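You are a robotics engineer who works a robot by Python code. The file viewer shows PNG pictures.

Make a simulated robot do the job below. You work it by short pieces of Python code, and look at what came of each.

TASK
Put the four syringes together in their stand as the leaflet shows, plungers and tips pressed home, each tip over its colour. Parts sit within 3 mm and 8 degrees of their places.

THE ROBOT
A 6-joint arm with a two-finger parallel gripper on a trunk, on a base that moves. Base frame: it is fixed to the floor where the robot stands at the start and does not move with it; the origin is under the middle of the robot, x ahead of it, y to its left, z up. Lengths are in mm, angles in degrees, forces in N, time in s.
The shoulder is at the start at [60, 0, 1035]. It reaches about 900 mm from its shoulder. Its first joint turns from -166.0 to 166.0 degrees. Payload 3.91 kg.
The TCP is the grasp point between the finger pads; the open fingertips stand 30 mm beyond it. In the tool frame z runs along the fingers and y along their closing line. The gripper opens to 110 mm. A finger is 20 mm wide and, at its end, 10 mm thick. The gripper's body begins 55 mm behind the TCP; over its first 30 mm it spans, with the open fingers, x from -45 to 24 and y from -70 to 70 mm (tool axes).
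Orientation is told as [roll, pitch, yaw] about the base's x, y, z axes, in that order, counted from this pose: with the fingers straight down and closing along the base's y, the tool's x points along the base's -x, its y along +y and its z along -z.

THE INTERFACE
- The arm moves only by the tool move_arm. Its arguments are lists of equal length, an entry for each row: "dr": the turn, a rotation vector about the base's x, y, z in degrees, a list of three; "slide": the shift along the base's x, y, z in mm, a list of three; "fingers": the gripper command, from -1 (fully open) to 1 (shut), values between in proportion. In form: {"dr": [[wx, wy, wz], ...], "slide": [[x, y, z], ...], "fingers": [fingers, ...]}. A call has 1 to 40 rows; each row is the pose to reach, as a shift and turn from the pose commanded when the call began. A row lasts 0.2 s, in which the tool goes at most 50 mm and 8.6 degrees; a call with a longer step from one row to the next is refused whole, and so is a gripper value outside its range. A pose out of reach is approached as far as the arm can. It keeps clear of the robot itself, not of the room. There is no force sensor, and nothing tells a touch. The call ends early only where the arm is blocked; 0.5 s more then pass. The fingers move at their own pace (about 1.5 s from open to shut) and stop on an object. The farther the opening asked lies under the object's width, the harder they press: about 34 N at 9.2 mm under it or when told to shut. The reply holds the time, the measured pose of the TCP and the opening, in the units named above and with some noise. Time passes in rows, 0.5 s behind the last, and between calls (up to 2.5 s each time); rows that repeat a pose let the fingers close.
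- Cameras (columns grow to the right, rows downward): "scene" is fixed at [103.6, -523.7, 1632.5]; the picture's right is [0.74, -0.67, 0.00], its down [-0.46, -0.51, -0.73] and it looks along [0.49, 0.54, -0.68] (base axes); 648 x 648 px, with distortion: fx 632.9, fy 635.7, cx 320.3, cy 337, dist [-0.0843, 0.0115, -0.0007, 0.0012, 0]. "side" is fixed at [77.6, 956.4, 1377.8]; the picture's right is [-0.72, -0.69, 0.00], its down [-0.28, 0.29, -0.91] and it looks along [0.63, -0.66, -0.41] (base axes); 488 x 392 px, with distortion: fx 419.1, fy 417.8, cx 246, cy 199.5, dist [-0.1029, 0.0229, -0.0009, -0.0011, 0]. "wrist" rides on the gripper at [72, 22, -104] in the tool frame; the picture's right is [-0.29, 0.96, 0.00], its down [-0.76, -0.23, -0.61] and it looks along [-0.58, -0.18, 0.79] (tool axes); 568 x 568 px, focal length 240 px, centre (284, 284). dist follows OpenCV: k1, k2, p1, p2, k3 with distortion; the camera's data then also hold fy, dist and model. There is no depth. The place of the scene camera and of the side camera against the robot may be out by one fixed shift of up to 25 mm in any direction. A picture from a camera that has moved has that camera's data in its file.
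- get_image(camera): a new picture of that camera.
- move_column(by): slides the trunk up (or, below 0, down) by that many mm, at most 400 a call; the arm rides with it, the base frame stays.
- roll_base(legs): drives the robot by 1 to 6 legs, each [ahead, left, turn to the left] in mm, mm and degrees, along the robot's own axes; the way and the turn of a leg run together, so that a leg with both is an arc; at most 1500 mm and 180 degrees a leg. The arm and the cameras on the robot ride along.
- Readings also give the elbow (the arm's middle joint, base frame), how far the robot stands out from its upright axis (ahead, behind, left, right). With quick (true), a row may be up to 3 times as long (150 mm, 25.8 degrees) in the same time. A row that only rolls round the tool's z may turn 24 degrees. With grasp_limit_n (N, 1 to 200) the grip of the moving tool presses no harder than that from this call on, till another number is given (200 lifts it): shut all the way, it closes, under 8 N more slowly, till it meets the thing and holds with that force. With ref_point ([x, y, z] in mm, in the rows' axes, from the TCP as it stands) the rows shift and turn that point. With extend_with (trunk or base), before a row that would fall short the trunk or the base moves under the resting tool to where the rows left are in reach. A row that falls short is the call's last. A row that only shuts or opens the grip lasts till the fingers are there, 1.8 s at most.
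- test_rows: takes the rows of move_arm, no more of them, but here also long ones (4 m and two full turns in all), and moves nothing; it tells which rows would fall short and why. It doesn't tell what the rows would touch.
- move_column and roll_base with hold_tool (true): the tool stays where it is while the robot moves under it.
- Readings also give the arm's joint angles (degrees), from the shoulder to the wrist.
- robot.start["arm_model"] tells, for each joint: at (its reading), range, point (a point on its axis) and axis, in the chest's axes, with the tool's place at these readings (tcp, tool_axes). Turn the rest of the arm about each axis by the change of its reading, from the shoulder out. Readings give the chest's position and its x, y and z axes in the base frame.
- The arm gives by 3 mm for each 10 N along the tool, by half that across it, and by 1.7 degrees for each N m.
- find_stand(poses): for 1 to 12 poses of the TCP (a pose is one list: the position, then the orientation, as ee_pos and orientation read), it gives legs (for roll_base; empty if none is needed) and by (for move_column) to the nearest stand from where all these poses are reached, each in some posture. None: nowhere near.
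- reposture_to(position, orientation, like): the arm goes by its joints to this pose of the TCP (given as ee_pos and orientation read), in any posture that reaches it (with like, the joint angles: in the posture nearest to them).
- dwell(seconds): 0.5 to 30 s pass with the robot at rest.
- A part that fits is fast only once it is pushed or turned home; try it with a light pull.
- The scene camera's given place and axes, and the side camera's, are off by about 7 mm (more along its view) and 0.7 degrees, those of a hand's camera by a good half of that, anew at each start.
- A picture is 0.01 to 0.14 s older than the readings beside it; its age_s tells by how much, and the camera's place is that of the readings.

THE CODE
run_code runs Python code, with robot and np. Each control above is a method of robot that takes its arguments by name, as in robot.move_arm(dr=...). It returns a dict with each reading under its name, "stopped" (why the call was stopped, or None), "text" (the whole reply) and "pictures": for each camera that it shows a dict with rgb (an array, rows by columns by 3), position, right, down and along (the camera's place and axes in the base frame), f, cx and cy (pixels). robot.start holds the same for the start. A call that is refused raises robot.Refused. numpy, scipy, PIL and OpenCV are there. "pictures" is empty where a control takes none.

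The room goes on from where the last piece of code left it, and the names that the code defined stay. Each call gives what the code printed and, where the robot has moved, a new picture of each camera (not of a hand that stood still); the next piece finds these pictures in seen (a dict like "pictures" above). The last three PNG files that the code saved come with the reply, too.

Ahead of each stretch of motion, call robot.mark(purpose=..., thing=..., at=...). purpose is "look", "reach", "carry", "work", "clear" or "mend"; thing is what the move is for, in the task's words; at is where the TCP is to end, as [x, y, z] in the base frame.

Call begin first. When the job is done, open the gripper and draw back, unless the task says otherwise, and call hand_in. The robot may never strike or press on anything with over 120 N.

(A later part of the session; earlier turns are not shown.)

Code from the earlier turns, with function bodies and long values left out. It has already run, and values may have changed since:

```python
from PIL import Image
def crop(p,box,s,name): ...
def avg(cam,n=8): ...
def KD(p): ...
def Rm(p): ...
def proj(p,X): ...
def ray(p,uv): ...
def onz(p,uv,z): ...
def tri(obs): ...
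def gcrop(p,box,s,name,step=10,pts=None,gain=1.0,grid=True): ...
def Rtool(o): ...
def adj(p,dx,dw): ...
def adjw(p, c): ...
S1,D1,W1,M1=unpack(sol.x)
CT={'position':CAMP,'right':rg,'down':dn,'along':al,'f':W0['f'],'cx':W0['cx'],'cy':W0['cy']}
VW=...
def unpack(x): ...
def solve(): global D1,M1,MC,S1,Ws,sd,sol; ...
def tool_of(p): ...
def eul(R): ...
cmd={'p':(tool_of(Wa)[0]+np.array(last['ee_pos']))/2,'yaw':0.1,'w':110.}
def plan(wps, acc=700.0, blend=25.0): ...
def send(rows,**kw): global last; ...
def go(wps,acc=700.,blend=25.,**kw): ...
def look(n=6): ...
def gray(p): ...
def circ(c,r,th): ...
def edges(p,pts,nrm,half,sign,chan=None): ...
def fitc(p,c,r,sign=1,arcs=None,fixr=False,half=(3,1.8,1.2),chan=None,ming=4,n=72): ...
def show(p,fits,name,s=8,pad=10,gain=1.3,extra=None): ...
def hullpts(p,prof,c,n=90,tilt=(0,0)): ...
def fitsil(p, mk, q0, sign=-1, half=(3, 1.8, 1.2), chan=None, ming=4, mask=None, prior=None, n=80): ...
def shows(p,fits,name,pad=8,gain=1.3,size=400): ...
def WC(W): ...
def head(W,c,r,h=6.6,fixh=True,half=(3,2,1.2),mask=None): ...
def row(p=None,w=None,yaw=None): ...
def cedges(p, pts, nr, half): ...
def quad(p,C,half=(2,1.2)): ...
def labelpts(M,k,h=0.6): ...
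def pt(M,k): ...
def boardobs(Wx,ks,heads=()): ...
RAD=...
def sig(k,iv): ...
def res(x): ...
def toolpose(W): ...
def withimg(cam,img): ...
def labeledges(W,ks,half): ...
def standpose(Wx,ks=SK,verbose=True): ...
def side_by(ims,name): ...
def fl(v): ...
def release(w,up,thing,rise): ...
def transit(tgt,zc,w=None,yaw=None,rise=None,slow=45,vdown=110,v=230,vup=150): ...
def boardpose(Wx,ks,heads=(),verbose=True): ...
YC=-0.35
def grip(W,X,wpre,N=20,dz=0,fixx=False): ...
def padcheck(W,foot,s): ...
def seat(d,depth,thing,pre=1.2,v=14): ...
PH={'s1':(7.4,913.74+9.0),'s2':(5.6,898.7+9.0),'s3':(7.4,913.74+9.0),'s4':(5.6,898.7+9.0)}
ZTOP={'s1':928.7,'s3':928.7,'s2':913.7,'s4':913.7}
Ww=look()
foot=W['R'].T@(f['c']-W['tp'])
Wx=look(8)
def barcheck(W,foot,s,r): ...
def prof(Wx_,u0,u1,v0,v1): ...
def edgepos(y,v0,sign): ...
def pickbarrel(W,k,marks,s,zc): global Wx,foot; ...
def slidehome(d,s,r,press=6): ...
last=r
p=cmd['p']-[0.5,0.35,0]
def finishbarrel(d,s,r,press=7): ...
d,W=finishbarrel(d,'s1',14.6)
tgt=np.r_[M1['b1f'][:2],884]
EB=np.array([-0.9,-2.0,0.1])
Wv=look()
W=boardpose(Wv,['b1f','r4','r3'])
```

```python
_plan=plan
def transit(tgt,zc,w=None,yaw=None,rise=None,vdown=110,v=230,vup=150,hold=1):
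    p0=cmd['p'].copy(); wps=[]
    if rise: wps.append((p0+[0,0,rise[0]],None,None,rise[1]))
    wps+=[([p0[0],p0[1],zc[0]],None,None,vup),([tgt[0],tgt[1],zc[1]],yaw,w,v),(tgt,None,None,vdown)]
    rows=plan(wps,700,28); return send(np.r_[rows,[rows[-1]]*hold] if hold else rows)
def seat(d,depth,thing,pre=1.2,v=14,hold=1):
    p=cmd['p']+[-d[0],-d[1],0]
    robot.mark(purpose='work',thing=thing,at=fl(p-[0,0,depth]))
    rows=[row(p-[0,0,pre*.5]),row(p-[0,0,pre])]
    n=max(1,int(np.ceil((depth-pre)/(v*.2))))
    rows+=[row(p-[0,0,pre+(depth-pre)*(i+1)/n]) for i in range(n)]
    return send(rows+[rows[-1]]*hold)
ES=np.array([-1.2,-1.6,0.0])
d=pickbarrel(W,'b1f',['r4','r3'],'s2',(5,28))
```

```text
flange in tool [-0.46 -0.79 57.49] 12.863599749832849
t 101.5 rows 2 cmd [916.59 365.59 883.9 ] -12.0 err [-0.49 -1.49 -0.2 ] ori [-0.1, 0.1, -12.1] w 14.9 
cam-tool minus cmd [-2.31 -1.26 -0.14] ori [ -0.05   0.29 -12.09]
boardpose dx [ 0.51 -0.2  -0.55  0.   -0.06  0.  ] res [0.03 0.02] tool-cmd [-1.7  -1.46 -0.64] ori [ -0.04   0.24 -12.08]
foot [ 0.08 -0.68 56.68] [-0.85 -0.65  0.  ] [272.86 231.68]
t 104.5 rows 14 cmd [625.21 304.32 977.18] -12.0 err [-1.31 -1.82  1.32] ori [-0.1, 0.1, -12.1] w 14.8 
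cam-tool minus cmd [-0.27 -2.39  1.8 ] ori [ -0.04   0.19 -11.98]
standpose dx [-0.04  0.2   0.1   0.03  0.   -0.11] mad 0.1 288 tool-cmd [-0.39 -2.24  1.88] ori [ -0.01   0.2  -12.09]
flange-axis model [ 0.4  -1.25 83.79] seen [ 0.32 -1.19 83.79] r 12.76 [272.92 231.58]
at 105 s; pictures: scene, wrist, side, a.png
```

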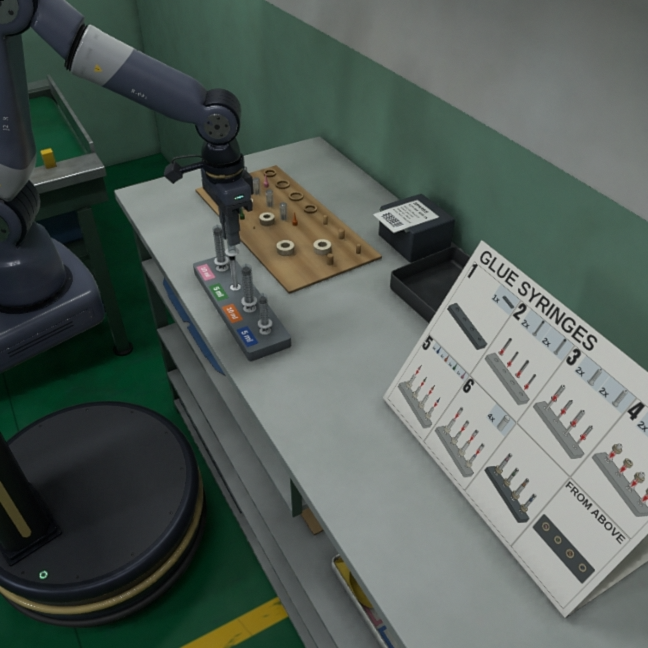

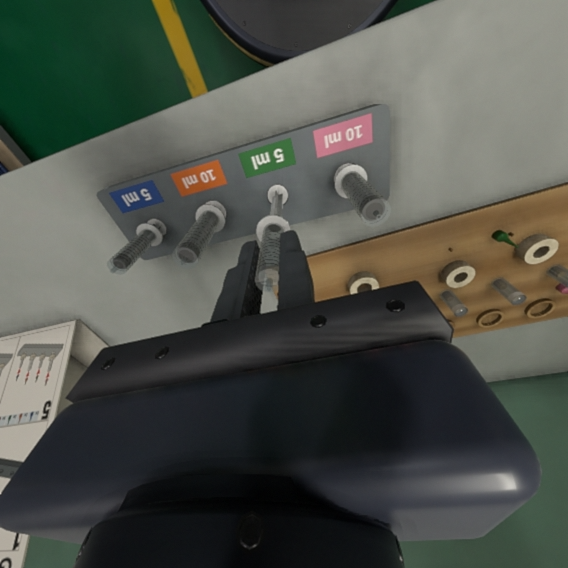

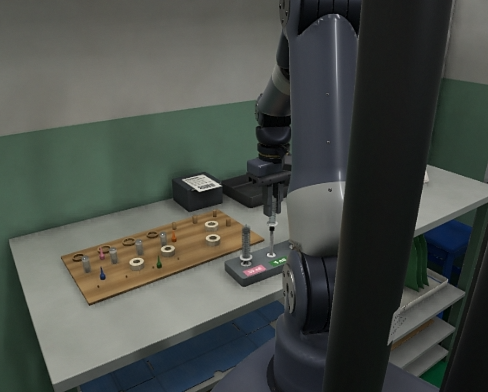

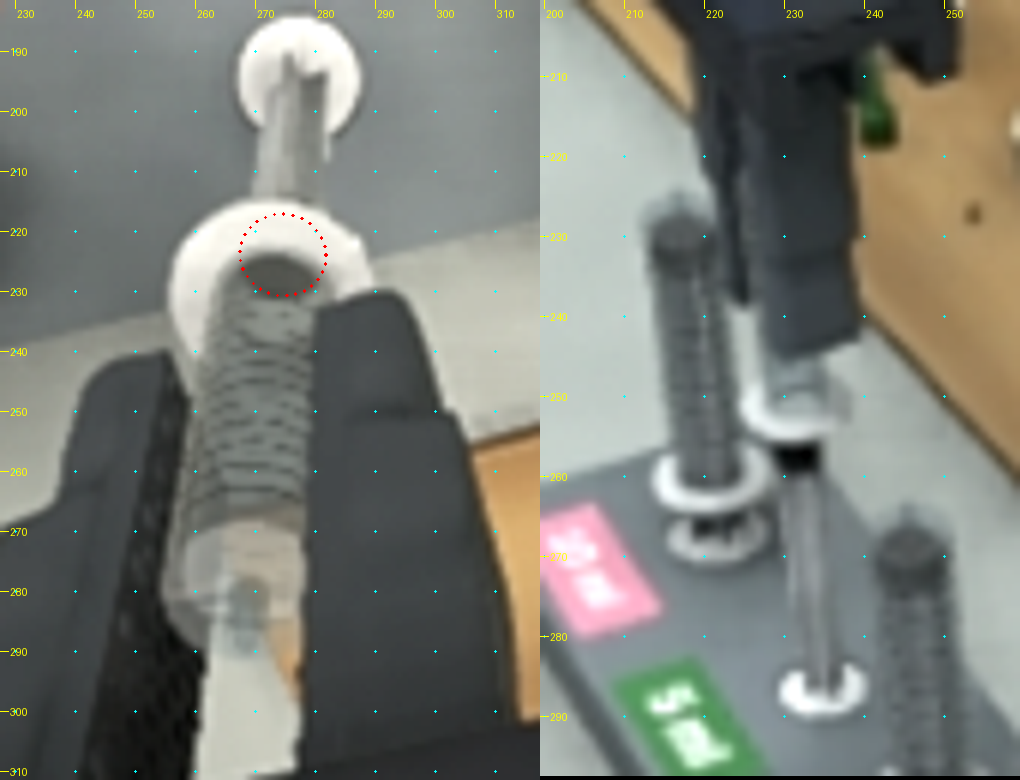

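```python
z0=d[2]; seat([d[0],d[1]],14,'5 ml barrel',pre=3,v=22)
W=standpose(look(6)); d=barcheck(W,foot,'s2',12.9)
assert (z0-d[2])>12
d,W=finishbarrel(d,'s2',12.9); Wb4=W
# ring sizes from earlier views
Wv1=boardpose(Wv,['b1f','r4','r3'],verbose=False)
for Wq_,ks in [(Ws[2],['r1','r2','r3','r4']),(boardpose(VW[-1][0],['b1f','b2f','b3f','r4'],verbose=False),['r4'])]:
    for k in ks:
        fo=fitc(Wq_,M1[k],RAD[k],1,chan=[0,0,1]); fi=fitc(Wq_,fo['c'],7.8 if RAD[k]<17 else 9.6,-1,chan=[0,0,1]); print(k,fo['r'],fi['r'],fi['c']-fo['c'])
```

```text
t 106.0 rows 6 cmd [624.89 305.51 963.18] -12.0 err [-0.89 -2.31  0.02] ori [-0.1, 0.1, -12.1] w 14.8 
cam-tool minus cmd [-1.48 -3.29  0.22] ori [ -0.04   0.25 -12.01]
standpose dx [ 0.91  1.12 -0.27  0.08 -0.08 -0.06] mad 0.1 288 tool-cmd [-0.46 -2.08 -0.03] ori [  0.06   0.19 -12.07]
flange-axis model [ 0.04  0.16 67.88] seen [-0.03  0.3  67.88] r 12.8 [273.01 231.53]
t 107.4 rows 6 cmd [624.91 305.32 905.5 ] -12.0 err [-0.71 -2.32  8.1 ] ori [-0.1, -0.1, -12.1] w 14.8 
cam-tool minus cmd [-1.95 -2.55  6.34] ori [ -0.17   0.02 -12.03]
standpose dx [ 1.23  0.77  0.54  0.01 -0.1  -0.06] mad 0.1 288 tool-cmd [-0.58 -1.83  6.98] ori [ -0.14  -0.08 -12.09]
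flange-axis model [ 0.15 -0.02 17.21] seen [ 0.4   0.04 17.21] r 12.84 [273.11 231.94]
r1 16.583468506046675 8.072678328590518 [-0.11  0.07  0.  ]
r2 16.66784441528422 8.01444212505693 [-0.04 -0.11  0.  ]
r3 18.412769692657005 9.846062547645435 [ 0.01 -0.24  0.  ]
r4 18.481871472951635 9.80818865126567 [ 0.09 -0.44  0.  ]
r4 18.346874725012395 9.903956565298778 [0.09 0.04 0.  ]
at 107 s; pictures: scene, wrist, side, a.png
```

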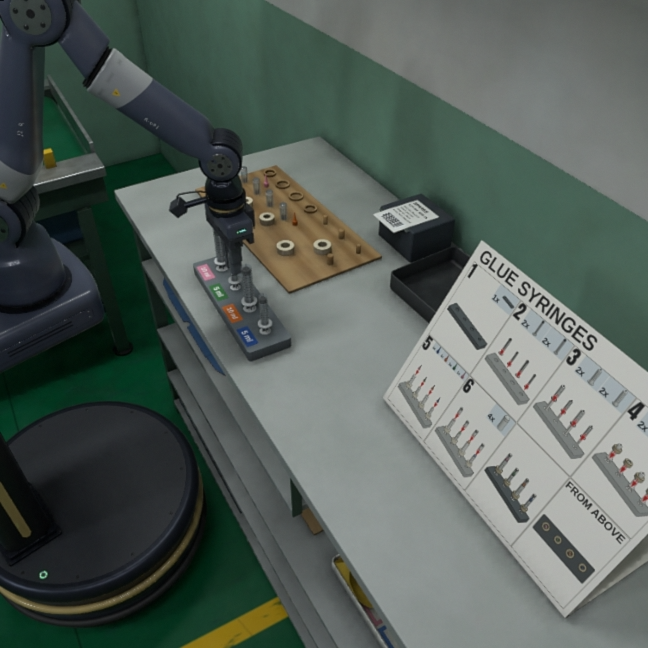

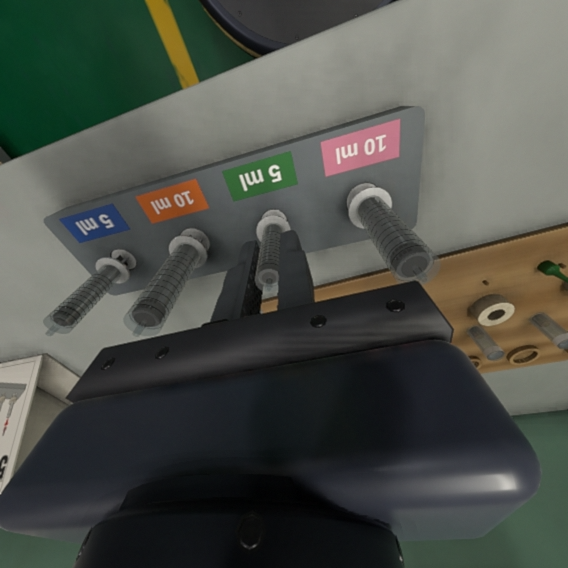

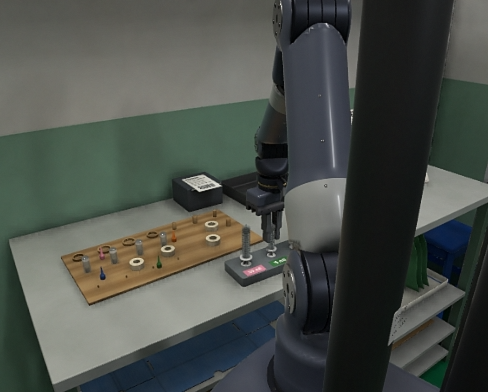

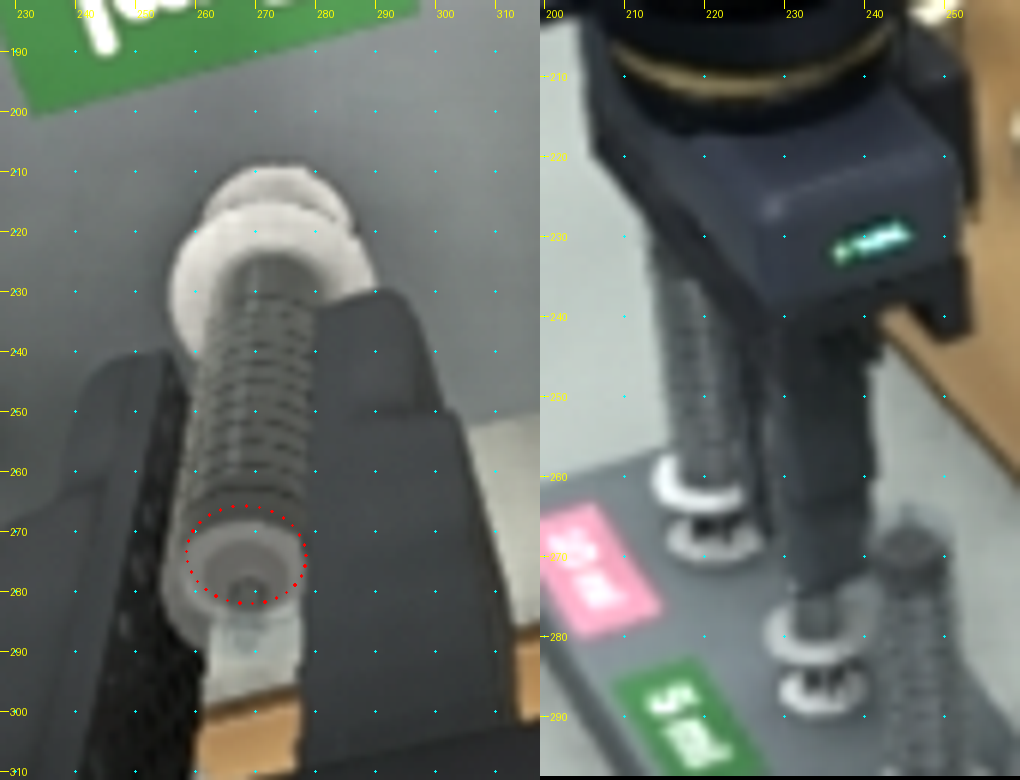

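```python
print(M1['r3'],M1['r4'])
for s,r in [('s1',14.6),('s3',14.6),('s4',12.9)]:
    f=fitc(Wb4,M1[s]+[0,0,17.3],r,1,chan=[0,0,1]); print(s,f['c']-M1[s],f['r'],f['mad'])
release(30,Wb4['tp'][2]-cmd['p'][2]-0.3,'5 ml barrel',70)
tgt=np.r_[M1['r3'][:2],858.7]; EB=np.array([-1.2,-1.8,0.1])
robot.mark(purpose='reach',thing='large ring',at=fl(tgt))
transit(tgt-EB,(985,925),w=50)
Wv=look(); W=boardpose(Wv,['r3','r4'])
print('ring in tool',W['R'].T@(M1['r3']-W['tp']))
gcrop(Wv,(200,170,360,330),6,'a.png',gain=1.5)
```

```text
[782.6  343.14 839.47] [842.12 293.6  839.45]
s1 [ 0.43  0.09 17.3 ] 14.625193881859841 0.06030943120858122
s3 [ 0.23 -0.32 17.3 ] 14.630101287874256 0.11286705277624778
s4 [ 0.13 -0.28 17.3 ] 12.868508663763139 0.10325134852689093
t 108.1 rows 2 cmd [624.91 305.32 912.18] -12.0 err [-0.81 -1.82  1.22] ori [-0.1, 0.0, -12.1] w 29.8 
t 110.7 rows 11 cmd [783.8  344.94 858.6 ] -12.0 err [-0.9  -0.64 -0.4 ] ori [0.1, 0.3, -12.1] w 49.2 
cam-tool minus cmd [-1.76 -1.97 -0.73] ori [  0.24   0.43 -12.1 ]
Traceback (most recent call last):
  File "code20", line 12, in boardobs
    f=fitc(W,M1[k],RAD[k],1,half=(3,2,1.2),chan=[0,0,1]); ob[k]=tuple(f['uv'])
  File "code14", line 22, in fitc
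    XY=onz(p,E,c[2])[:,:2]; w=np.sqrt(np.minimum(g[m]/np.median(g[m]),1.5))
       ~~~^^^^^^^^^^
  File "code2", line 19, in onz
    v=ray(p,uv); t=(z-p['position'][2])/v[:,2]; return p['position']+v*t[:,None]
  File "code2", line 16, in ray
    K,d=KD(p); n=cv2.undistortPoints(np.array(uv,float).reshape(-1,1,2),K,d).reshape(-1,2)
                 ~~~~~~~~~~~~~~~~~~~^^^^^^^^^^^^^^^^^^^^^^^^^^^^^^^^^^^^^^^^
cv2.error: OpenCV(4.12.0) /io/opencv/modules/calib3d/src/undistort.dispatch.cpp:347: error: (-215:Assertion failed) CV_IS_MAT(_src) && CV_IS_MAT(_dst) && (_src->rows == 1 || _src->cols == 1) && (_dst->rows == 1 || _dst->cols == 1) && _src->cols + _src->rows - 1 == _dst->rows + _dst->cols - 1 && (CV_MAT_TYPE(_src->type) == CV_32FC2 || CV_MAT_TYPE(_src->type) == CV_64FC2) && (CV_MAT_TYPE(_dst->type) == CV_32FC2 || CV_MAT_TYPE(_dst->type) == CV_64FC2) in function 'cvUndistortPointsInternal'
at 111 s; pictures: scene, wrist, side
```

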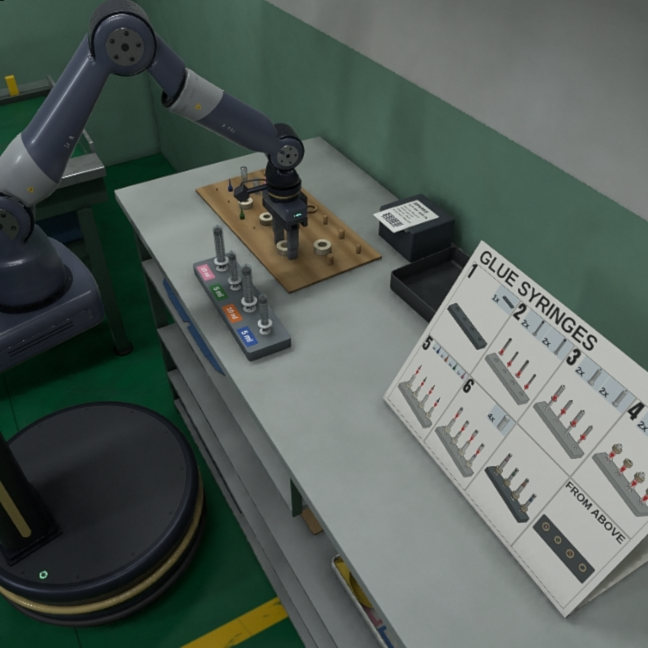

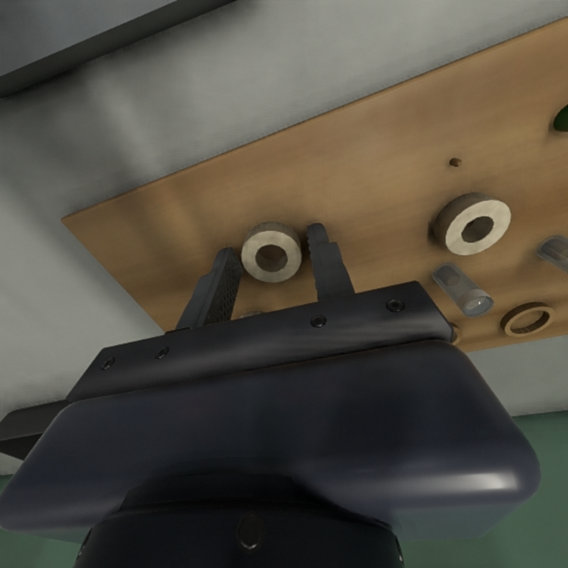

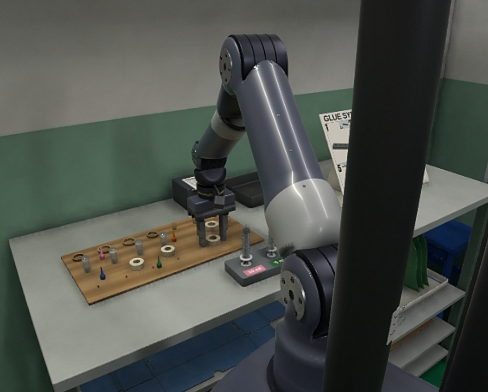

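```python
RI={18.35:9.85,16.5:8.05}
ZSH={'s1':931.9,'s3':931.9,'s2':916.9,'s4':916.9}
def ringfit(W,c,r):
    fo=fitc(W,c,r,1,chan=[0,0,1],half=(3,1.8,1.2)); fi=fitc(W,fo['c'],RI[r],-1,chan=[0,0,1],half=(2,1.5,1.2)); return fo,fi
def ringcheck(W,foot,s,r):
    c=W['tp']+W['R']@foot; fo,fi=ringfit(W,c,r)
    print('ring-axis model',c-M1[s],'outer',fo['c']-M1[s],round(fo['r'],2),fo['uv'],'inner',fi['c']-M1[s],round(fi['r'],2),fi['uv'])
    th=np.linspace(0,6.28,30); pts=np.r_[proj(W,circ([*M1[s][:2],ZSH[s]],RI[r]-.6,th)),proj(W,circ([*M1[s][:2],ZSH[s]+6.7],2,th[::3]))]
    u,v=np.round(fo['uv']).astype(int); a=gcrop(W,(u-50,v-70,u+50,v+45),6.5,None,step=10,gain=1.4,pts=pts)
    u,v=np.round(proj(S1,M1[s])[0]).astype(int); b=gcrop(avg('scene',6),(u-35,v-75,u+25,v+12),8,None,gain=1.4); side_by([a,b],'a.png')
    return c-M1[s],fo['c']-M1[s]
def pickring(W,k,marks,s,zc):
    global foot,Wx,Ww
    r=RAD[k]; thing='large ring' if r>17 else 'small ring'
    fo,fi=ringfit(W,M1[k],r); X=fo['c']; print('ring in tool',W['R'].T@(X-W['tp']),fo['r'],fi['r'],fi['c']-X)
    q=W['R'].T@(X-W['tp']); p=cmd['p']+W['R']@np.array([q[0],q[1]-YC,0])
    send([row(p,2*r+8),row(p,0),row(p,0)],grasp_limit_n=20)
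    Ww=look(); W=boardpose(Ww,marks) if marks else withpose(Ww)
    fo,fi=ringfit(W,X,r); foot=W['R'].T@(fo['c']-W['tp']); print('foot',foot,fo['c']-X,fo['r'],fi['c']-fo['c'],fo['uv'],fi['uv'])
    assert abs(last['gripper_width']-2*r)<2
    tgt=np.r_[M1[s][:2],ZSH[s]+4+15.8+foot[2]]
    robot.mark(purpose='carry',thing=thing,at=fl(tgt))
    transit(tgt-ES,(tgt[2]+zc[0],tgt[2]+zc[1]),rise=(8,70),vdown=70)
    Wx=look(8); W=standpose(Wx); return ringcheck(W,foot,s,r)
W=boardpose(Wv,['r3','r2']); ES=np.array([-1.3,-1.5,0.3])
d,d2=pickring(W,'r3',['r2'],'s3',(8,30))
```

```text
boardpose dx [ 0.88  0.15  0.08  0.01 -0.06 -0.01] res [0.03 0.02] tool-cmd [-0.79 -1.8  -0.6 ] ori [  0.26   0.38 -12.11]
ring in tool [ 0.29 -0.19 18.53] 18.40852159553889 9.874722323280027 [ 0.19 -0.1   0.  ]
t 112.0 rows 3 cmd [783.55 345.16 858.6 ] -12.0 err [-0.25 -1.56  0.6 ] ori [-0.1, 0.0, -12.2] w 33.8 
cam-tool minus cmd [-0.08 -1.31  0.1 ] ori [ -0.02   0.25 -12.1 ]
boardpose dx [ 0.13 -0.37 -0.09 -0.03 -0.   -0.02] res [0.01] tool-cmd [ 0.04 -1.76  0.03] ori [ -0.05   0.24 -12.12]
foot [-0.28 -0.43 19.16] [ 1.11 -0.2   0.  ] 18.46313463294925 [ 0.29 -0.16  0.  ] [270.96 258.45] [270.98 258.91]
Traceback (most recent call last):
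  File "code61", line 27, in <module>
    d,d2=pickring(W,'r3',['r2'],'s3',(8,30))
         ~~~~~~~~^^^^^^^^^^^^^^^^^^^^^^^^^^^
  File "code61", line 21, in pickring
    assert abs(last['gripper_width']-2*r)<2
           ^^^^^^^^^^^^^^^^^^^^^^^^^^^^^^^^
AssertionError
at 112 s; pictures: scene, wrist, side
```

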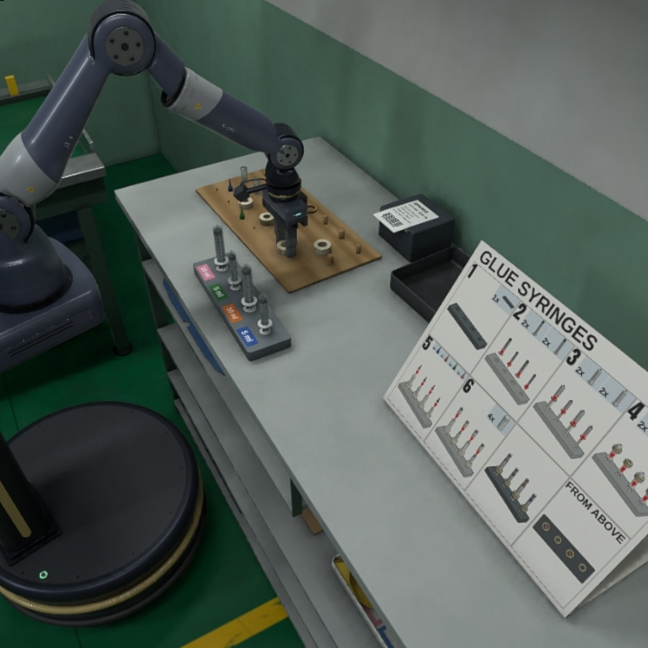

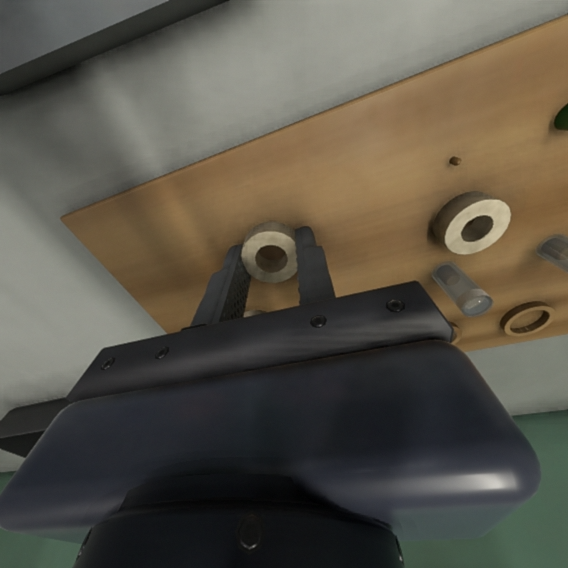

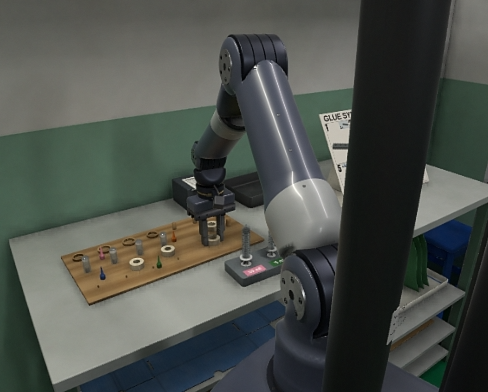

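```python
def intool(uv,z):
    Cc=adjw(CT,MC); return onz(Cc,uv,z)[0]
def carryring(s,r,zc):
    global Wx
    thing='large ring' if r>17 else 'small ring'
    tgt=np.r_[M1[s][:2],ZSH[s]+4+15.8+foot[2]]
    robot.mark(purpose='carry',thing=thing,at=fl(tgt))
    transit(tgt-ES,(tgt[2]+zc[0],tgt[2]+zc[1]),rise=(8,70),vdown=70)
    Wx=look(8); W=standpose(Wx); return ringcheck(W,foot,s,r)
foot=intool([270.97,258.65],18.7); print(foot)
d,d2=carryring('s3',18.35,(10,32))
```

```text
[-0.17 -0.36 18.7 ]
t 114.6 rows 12 cmd [608.21 236.35 970.1 ] -12.0 err [ 0.19 -2.55  0.4 ] ori [-0.1, 0.0, -12.2] w 33.8 
cam-tool minus cmd [-0.64 -2.94 -0.42] ori [ -0.19   0.15 -12.1 ]
standpose dx [ 0.34  0.13  0.45  0.08 -0.06 -0.04] mad 0.1 288 tool-cmd [-0.22 -2.71  0.04] ori [ -0.1    0.11 -12.14]
ring-axis model [  1.13  -1.62 112.85] outer [  0.64  -1.47 112.85] 18.22 [270.77 257.95] inner [  1.19  -1.66 112.85] 10.02 [270.96 258.75]
at 115 s; pictures: scene, wrist, side, a.png
```

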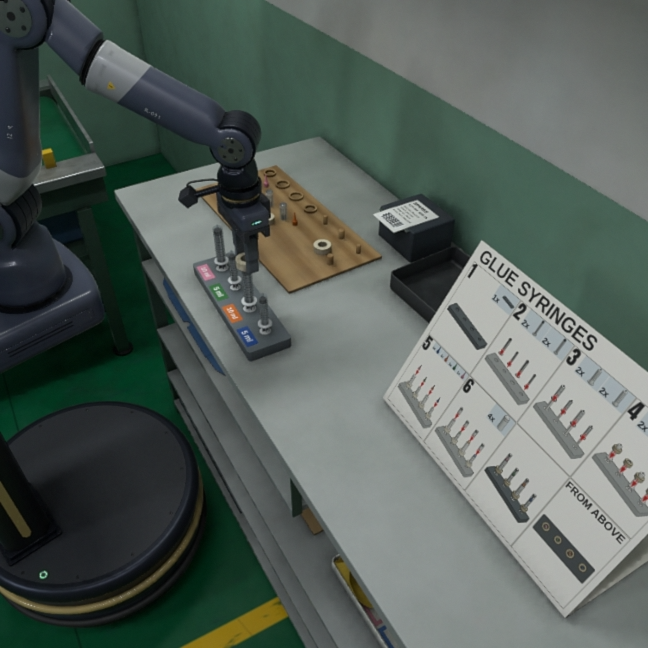

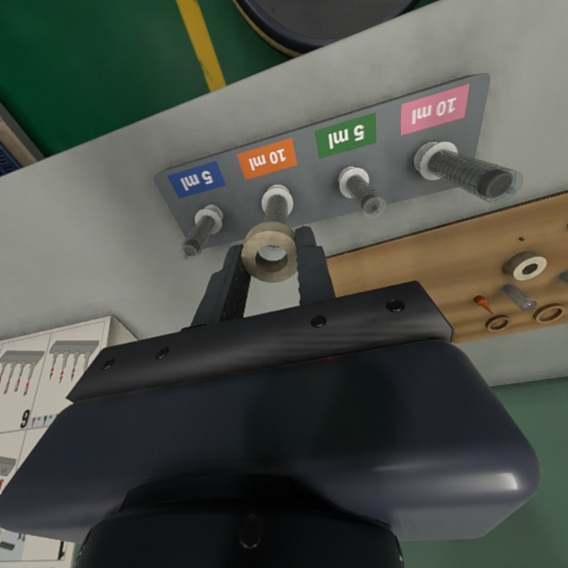

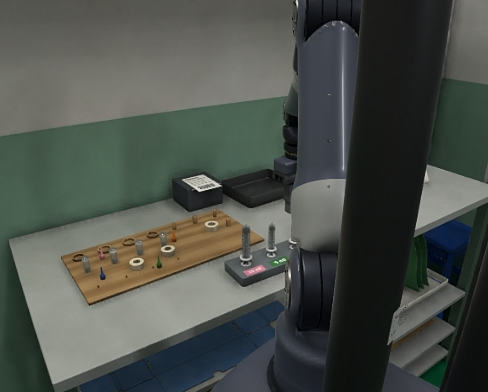

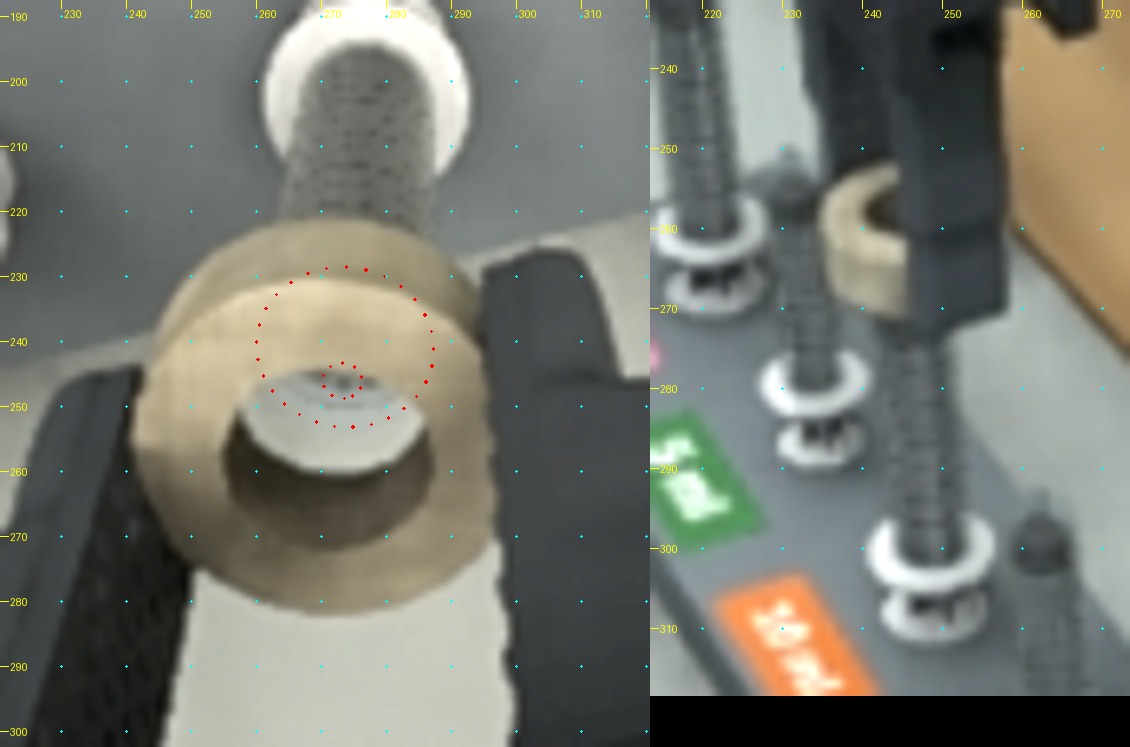

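```python
def trim(d,dz,hold=1):
    p=cmd['p']+[-d[0],-d[1],-dz]; return send([row(p)]*(1+hold))
trim([1.0,-1.6],1.8)
W=standpose(look(6)); d,d2=ringcheck(W,foot,'s3',18.35); Image.open('a.png').save('b.png')
if np.hypot(d[0],d[1])<0.7:
    z0=d[2]; seat(d,7,'large ring',pre=1.0,v=15)
    W=standpose(look(6)); d,d2=ringcheck(W,foot,'s3',18.35); print('went',z0-d[2])
```

```text
t 115.1 rows 2 cmd [607.21 237.95 968.3 ] -12.0 err [-1.01 -2.65  0.2 ] ori [-0.1, 0.0, -12.2] w 33.8 
cam-tool minus cmd [-1.05 -2.52 -0.27] ori [ -0.07   0.16 -12.18]
standpose dx [ 0.02 -0.06  0.56  0.01 -0.02  0.02] mad 0.1 288 tool-cmd [-0.98 -2.53  0.3 ] ori [ -0.06   0.14 -12.16]
ring-axis model [ -0.64   0.18 111.31] outer [ -1.13   0.31 111.31] 18.23 [270.75 257.97] inner [ -0.54   0.13 111.31] 10.01 [270.98 258.8 ]
t 116.2 rows 5 cmd [607.84 237.77 961.3 ] -12.0 err [-0.94 -1.97  4.6 ] ori [-0.2, -0.3, -12.2] w 33.9 
cam-tool minus cmd [-2.04 -2.61  4.2 ] ori [ -0.34   0.03 -12.14]
standpose dx [ 1.06  0.77 -0.5   0.09 -0.11 -0.06] mad 0.1 288 tool-cmd [-0.81 -1.72  3.75] ori [ -0.23  -0.06 -12.19]
ring-axis model [  0.22   0.74 107.76] outer [ -0.23   0.89 107.76] 18.26 [270.81 258.  ] inner [  0.35   0.68 107.76] 10.02 [271.01 258.85]
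went 3.5497261167055285
at 116 s; pictures: scene, wrist, side, b.png, a.png
```

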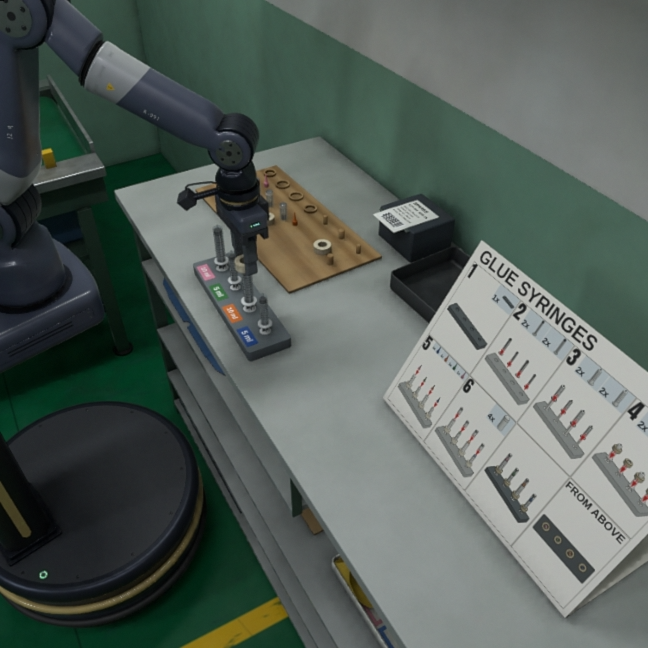

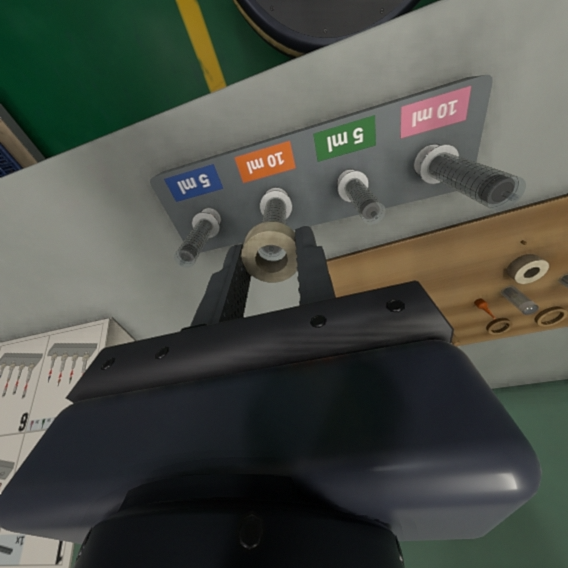

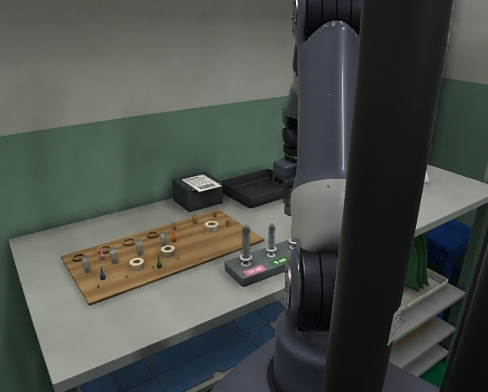

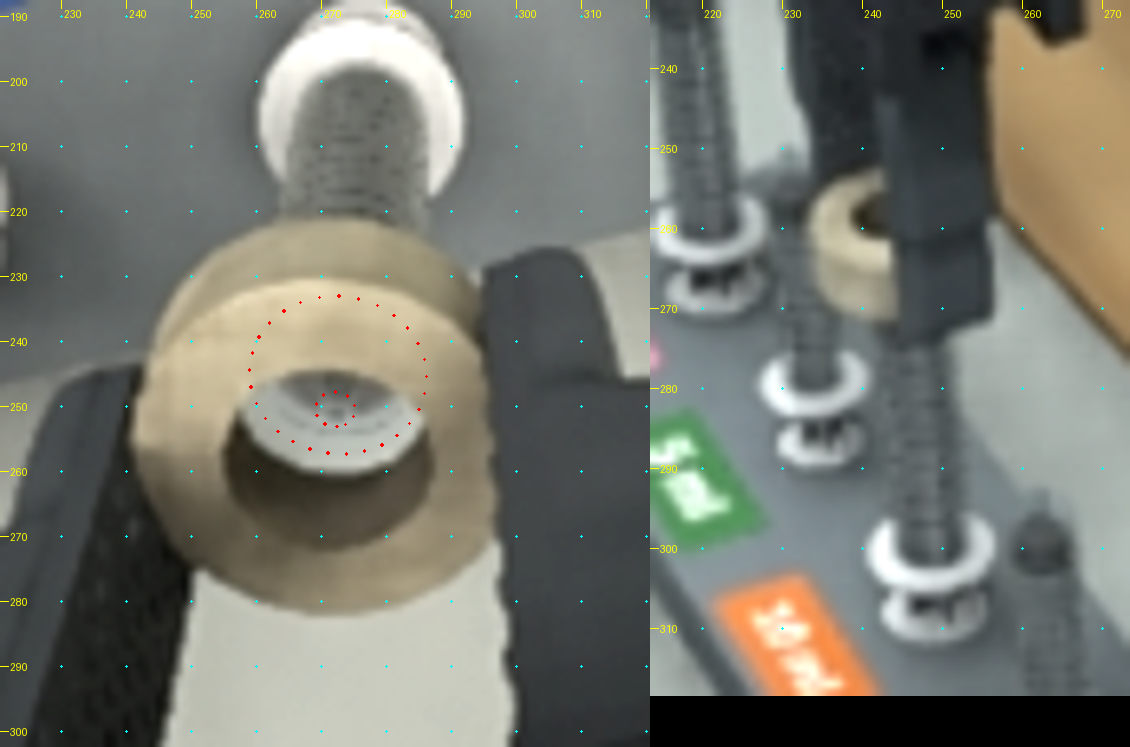

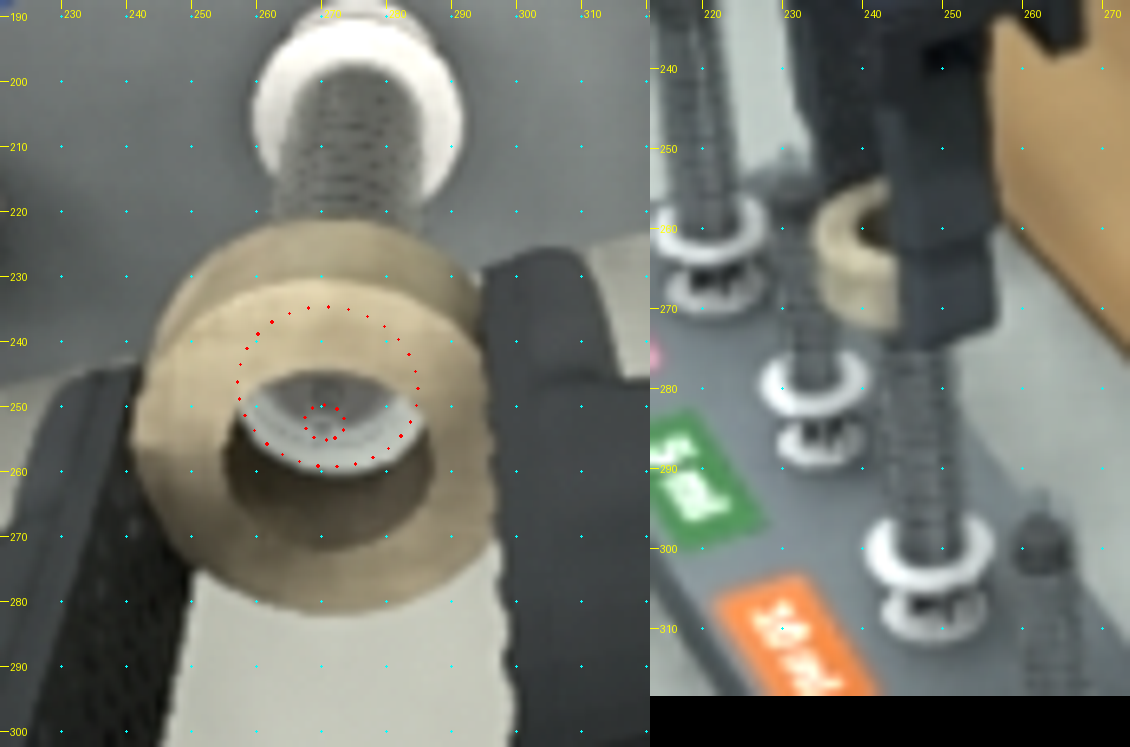

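```python
p=cmd['p'].copy()
send([row(p+[0,-0.2,2.9]),row(p+[-0.15,-0.8,2.9]),row(p+[-0.15,-0.8,1.5]),row(p+[-0.15,-0.8,0]),row(p+[-0.15,-0.8,0])])
W=standpose(look(6)); d,d2=ringcheck(W,foot,'s3',18.35)
```

```text
t 117.3 rows 5 cmd [607.69 236.97 961.3 ] -12.0 err [-0.59 -1.97  3.5 ] ori [-0.2, -0.2, -12.2] w 33.9 
cam-tool minus cmd [-0.62 -1.33  2.27] ori [ -0.18   0.08 -12.15]
standpose dx [ 0.17 -0.16  1.22 -0.01 -0.05 -0.01] mad 0.1 288 tool-cmd [-0.37 -1.51  3.55] ori [ -0.18   0.03 -12.16]
ring-axis model [  0.48   0.17 107.55] outer [  0.08   0.29 107.55] 18.27 [270.79 258.06] inner [  0.68   0.14 107.55] 10.02 [271.07 258.9 ]
at 117 s; pictures: scene, wrist, side, a.png
```

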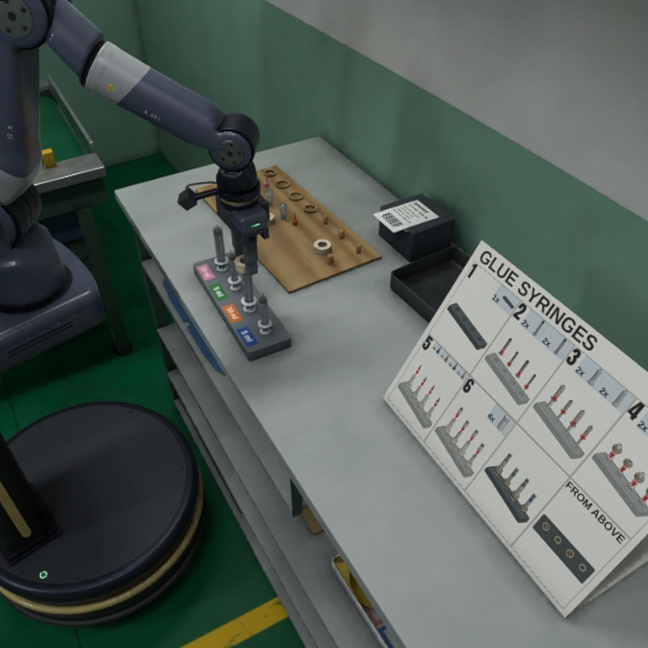

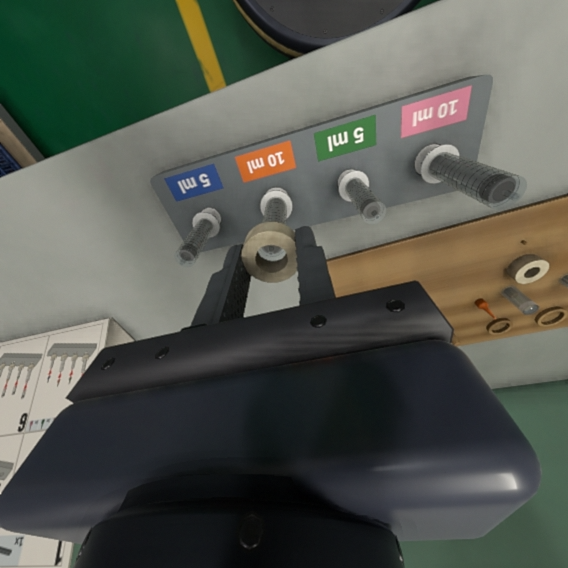

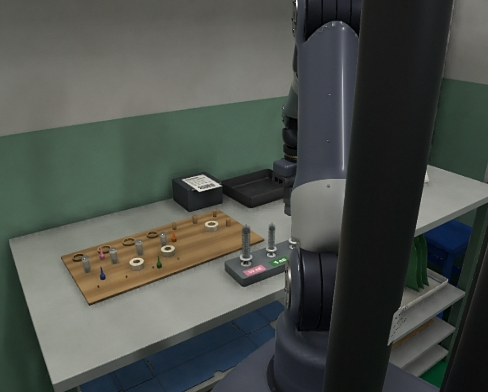

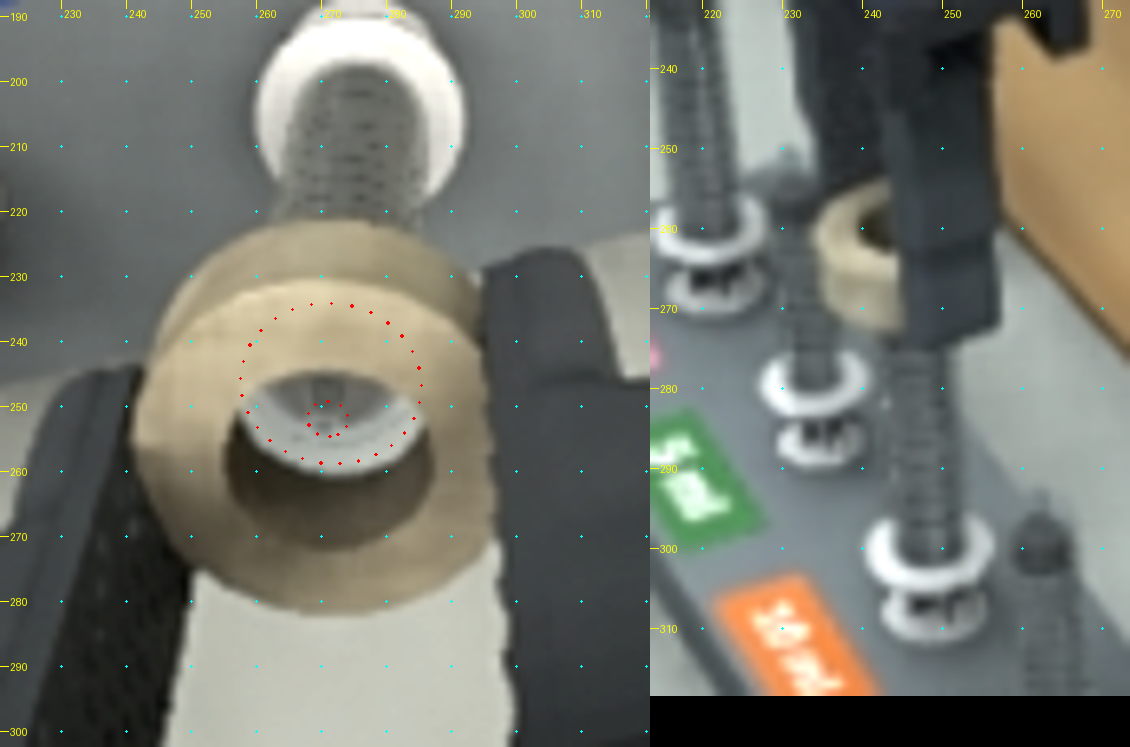

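```python
Wr1=standpose(look(16))
def stretch(Wx_,box,s,lo,hi,pts=None):
    im=np.clip((gray(Wx_)-lo)/(hi-lo)*255,0,255).astype(np.uint8); return gcrop(im,box,s,None,step=5,pts=pts)
W=Wr1; c=W['tp']+W['R']@foot
th=np.linspace(0,6.28,60)
for zb in (929.5,930.4,931.5):
    fi=fitc(W,[c[0],c[1],zb],9.85,1,arcs=[(-65,40)],fixr=True,half=(3,2,1.2)); fo=fitc(W,[c[0],c[1],zb],18.35,0,arcs=[(120,230)],fixr=True,half=(2,1.5,1.2),chan=[1,0,-1],ming=2)
    print(zb,'far inner',fi['c']-M1['s3'],fi['mad'],'near outer',fo['c']-M1['s3'],fo['mad'])
side_by([stretch(W,(250,235,292,270),16,70,170),stretch(W,(250,235,292,270),16,70,170,pts=proj(W,circ([*M1['s3'][:2],930.4],9.25,th)))],'a.png')
print(np.round(gray(W)[244:264,270:274].mean((1,2))))
for s,r in [('s1',14.6),('s2',12.9),('s3',14.6),('s4',12.9)]:
    f=fitc(W,M1[s]+[0,0,17.3],r,1,chan=[0,0,1]); print(s,f['c']-M1[s],f['r'],f['mad'])
pts=np.concatenate([proj(W,circ([*M1[s][:2],z],r,th[::2])) for s,z,r in [('s1',930.4,9.25),('s2',915.4,7.45),('s1',938.7,2),('s2',923.7,2)]])
gcrop(W,(330,130,540,230),7,'b.png',gain=1.5,pts=pts)
```

```text
cam-tool minus cmd [-0.62 -1.33  2.27] ori [ -0.18   0.08 -12.15]
standpose dx [ 0.17 -0.16  1.22 -0.01 -0.05 -0.  ] mad 0.1 288 tool-cmd [-0.37 -1.51  3.55] ori [ -0.18   0.03 -12.16]
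929.5 far inner [ 2.12 -0.84 90.9 ] 0.04819064118944292 near outer [ 1.06 -0.71 90.9 ] 0.07322401860615525
930.4 far inner [ 1.64 -0.54 91.8 ] 0.04882345666786913 near outer [ 0.78 -0.43 91.8 ] 0.057247524959994085
931.5 far inner [ 1.06 -0.14 92.9 ] 0.04190401633199179 near outer [ 0.45 -0.11 92.9 ] 0.045589923932185854
[121.  85.  61.  61.  65.  65.  69.  81.  94.  97. 113. 123. 118. 131. 135. 134. 110.  57.  34.  38.]
s1 [ 0.27  0.06 17.3 ] 14.578990753150288 0.07621048566704024
s2 [ 0.1   0.38 17.3 ] 12.822310317232724 0.07813073394926476
s3 [ 0.2   0.21 17.3 ] 14.598719810274659 0.10731264707065327
s4 [ 0.13 -0.25 17.3 ] 12.830013682384296 0.1660311380700517
at 117 s; pictures: a.png, b.png
```

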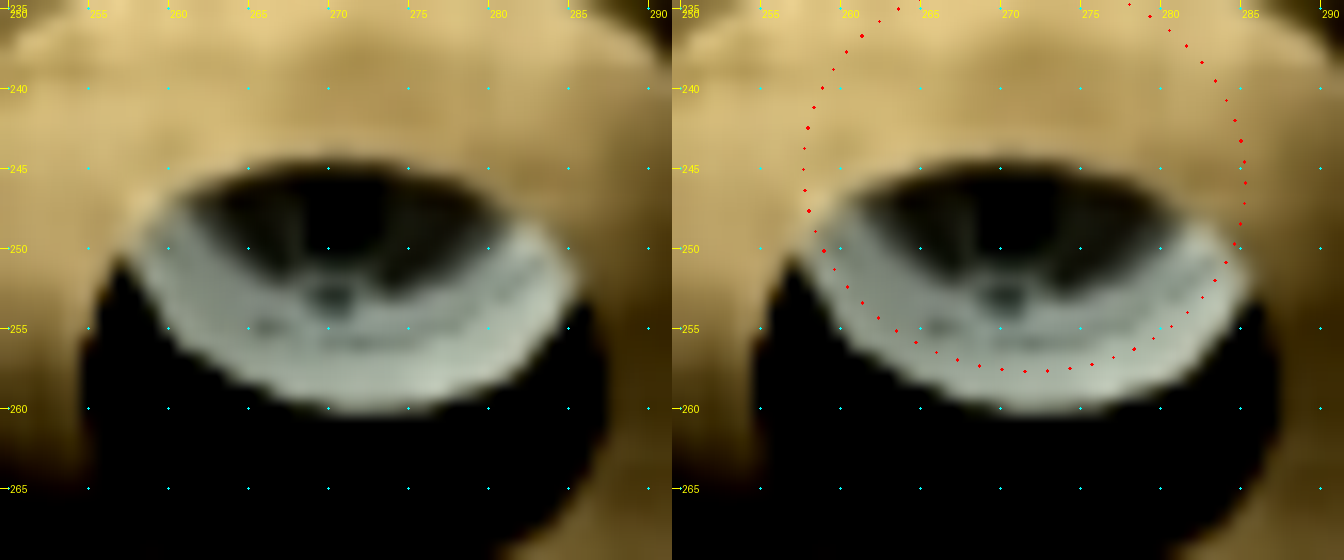

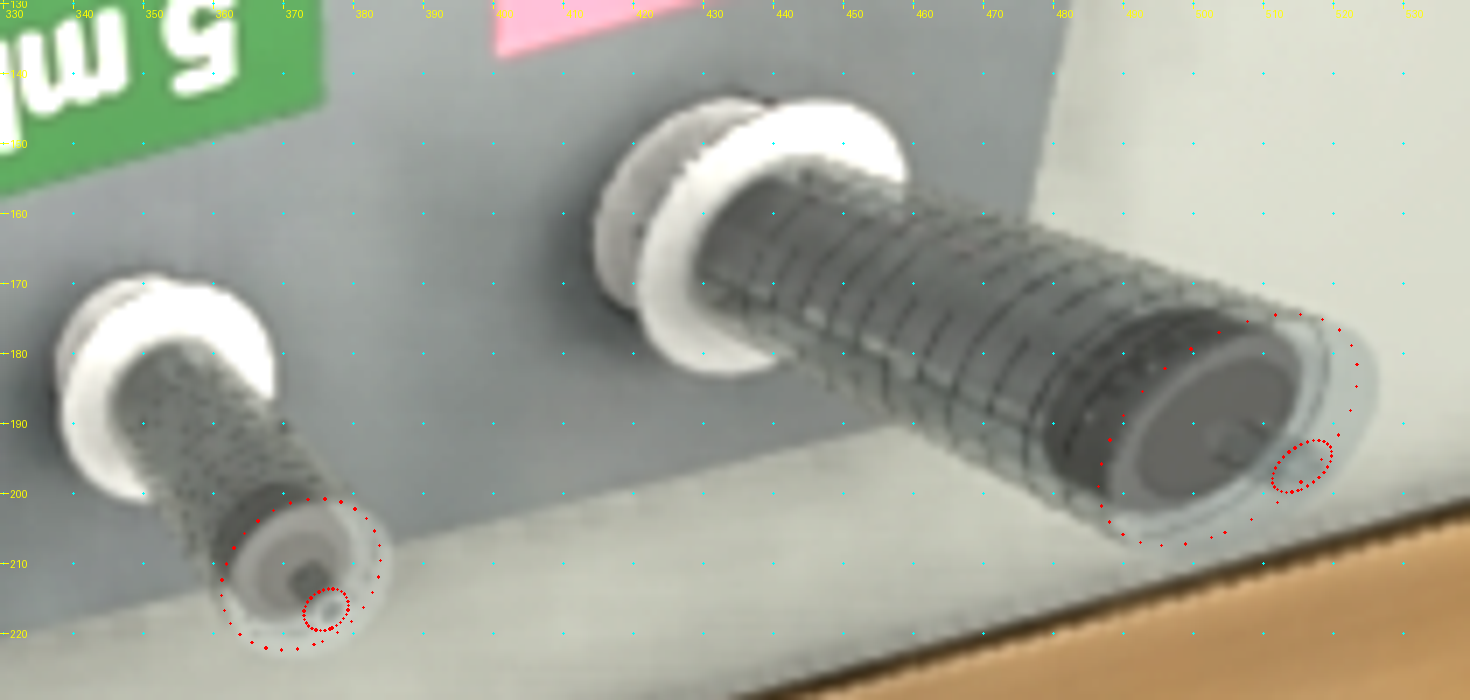

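```python
def headarc(W,s,arcs=[(-70,45)]):
    z=ZTOP[s]-2.3; f=fitc(W,[*M1[s][:2],z],PH[s][0],-1,arcs=arcs,fixr=True,half=(3,2,1.2),ming=3,n=120); return f['c']-M1[s],f['mad'],f['n']
def ringlow(W,s,r,z):
    c=W['tp']+W['R']@foot
    fi=fitc(W,[c[0],c[1],z],RI[r]+.1,1,arcs=[(-75,50)],fixr=True,half=(3,2,1.2),n=120); fo=fitc(W,[c[0],c[1],z],r,0,arcs=[(110,235)],fixr=True,half=(2,1.5,1.2),chan=[1,0,-1],ming=2,n=120)
    return fi['c']-M1[s],fo['c']-M1[s]
print('pressed: head',headarc(W,'s3'),'ring low',ringlow(W,'s3',18.35,933))
p=cmd['p']+[0,0,5.2]; send([row(p)]*3)
W=standpose(look(12)); d,d2=ringcheck(W,foot,'s3',18.35)
print('free: head',headarc(W,'s3'),'ring low',ringlow(W,'s3',18.35,M1['s3'][2]+d[2]-13.2))
side_by([stretch(Wr1,(250,235,292,270),16,70,170),stretch(W,(250,235,292,270),16,70,170,pts=proj(W,circ([*M1['s3'][:2],932.8],9.25,th)))],'a.png')
```

```text
pressed: head (array([ 0.61, -0.49, 87.8 ]), 0.11402531438098469, 37) ring low (array([ 0.14,  0.32, 94.4 ]), array([-0.01,  0.34, 94.4 ]))
t 118.0 rows 3 cmd [607.69 236.97 966.5 ] -12.0 err [-0.59 -2.67  1.2 ] ori [-0.1, 0.0, -12.2] w 33.9 
cam-tool minus cmd [-1.02 -2.99 -0.28] ori [ -0.06   0.16 -12.16]
standpose dx [-0.06  0.76  0.46  0.07  0.   -0.01] mad 0.1 288 tool-cmd [-1.08 -2.1   0.13] ori [  0.01   0.17 -12.17]
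ring-axis model [ -0.26  -0.35 109.33] outer [ -0.67  -0.24 109.33] 18.24 [270.8  258.08] inner [ -0.07  -0.39 109.33] 10.01 [271.08 258.92]
free: head (array([ 0.53, -0.17, 87.8 ]), 0.08235919475846523, 34) ring low (array([-0.62, -0.12, 96.13]), array([-0.76, -0.25, 96.13]))
at 118 s; pictures: scene, wrist, side, a.png
```

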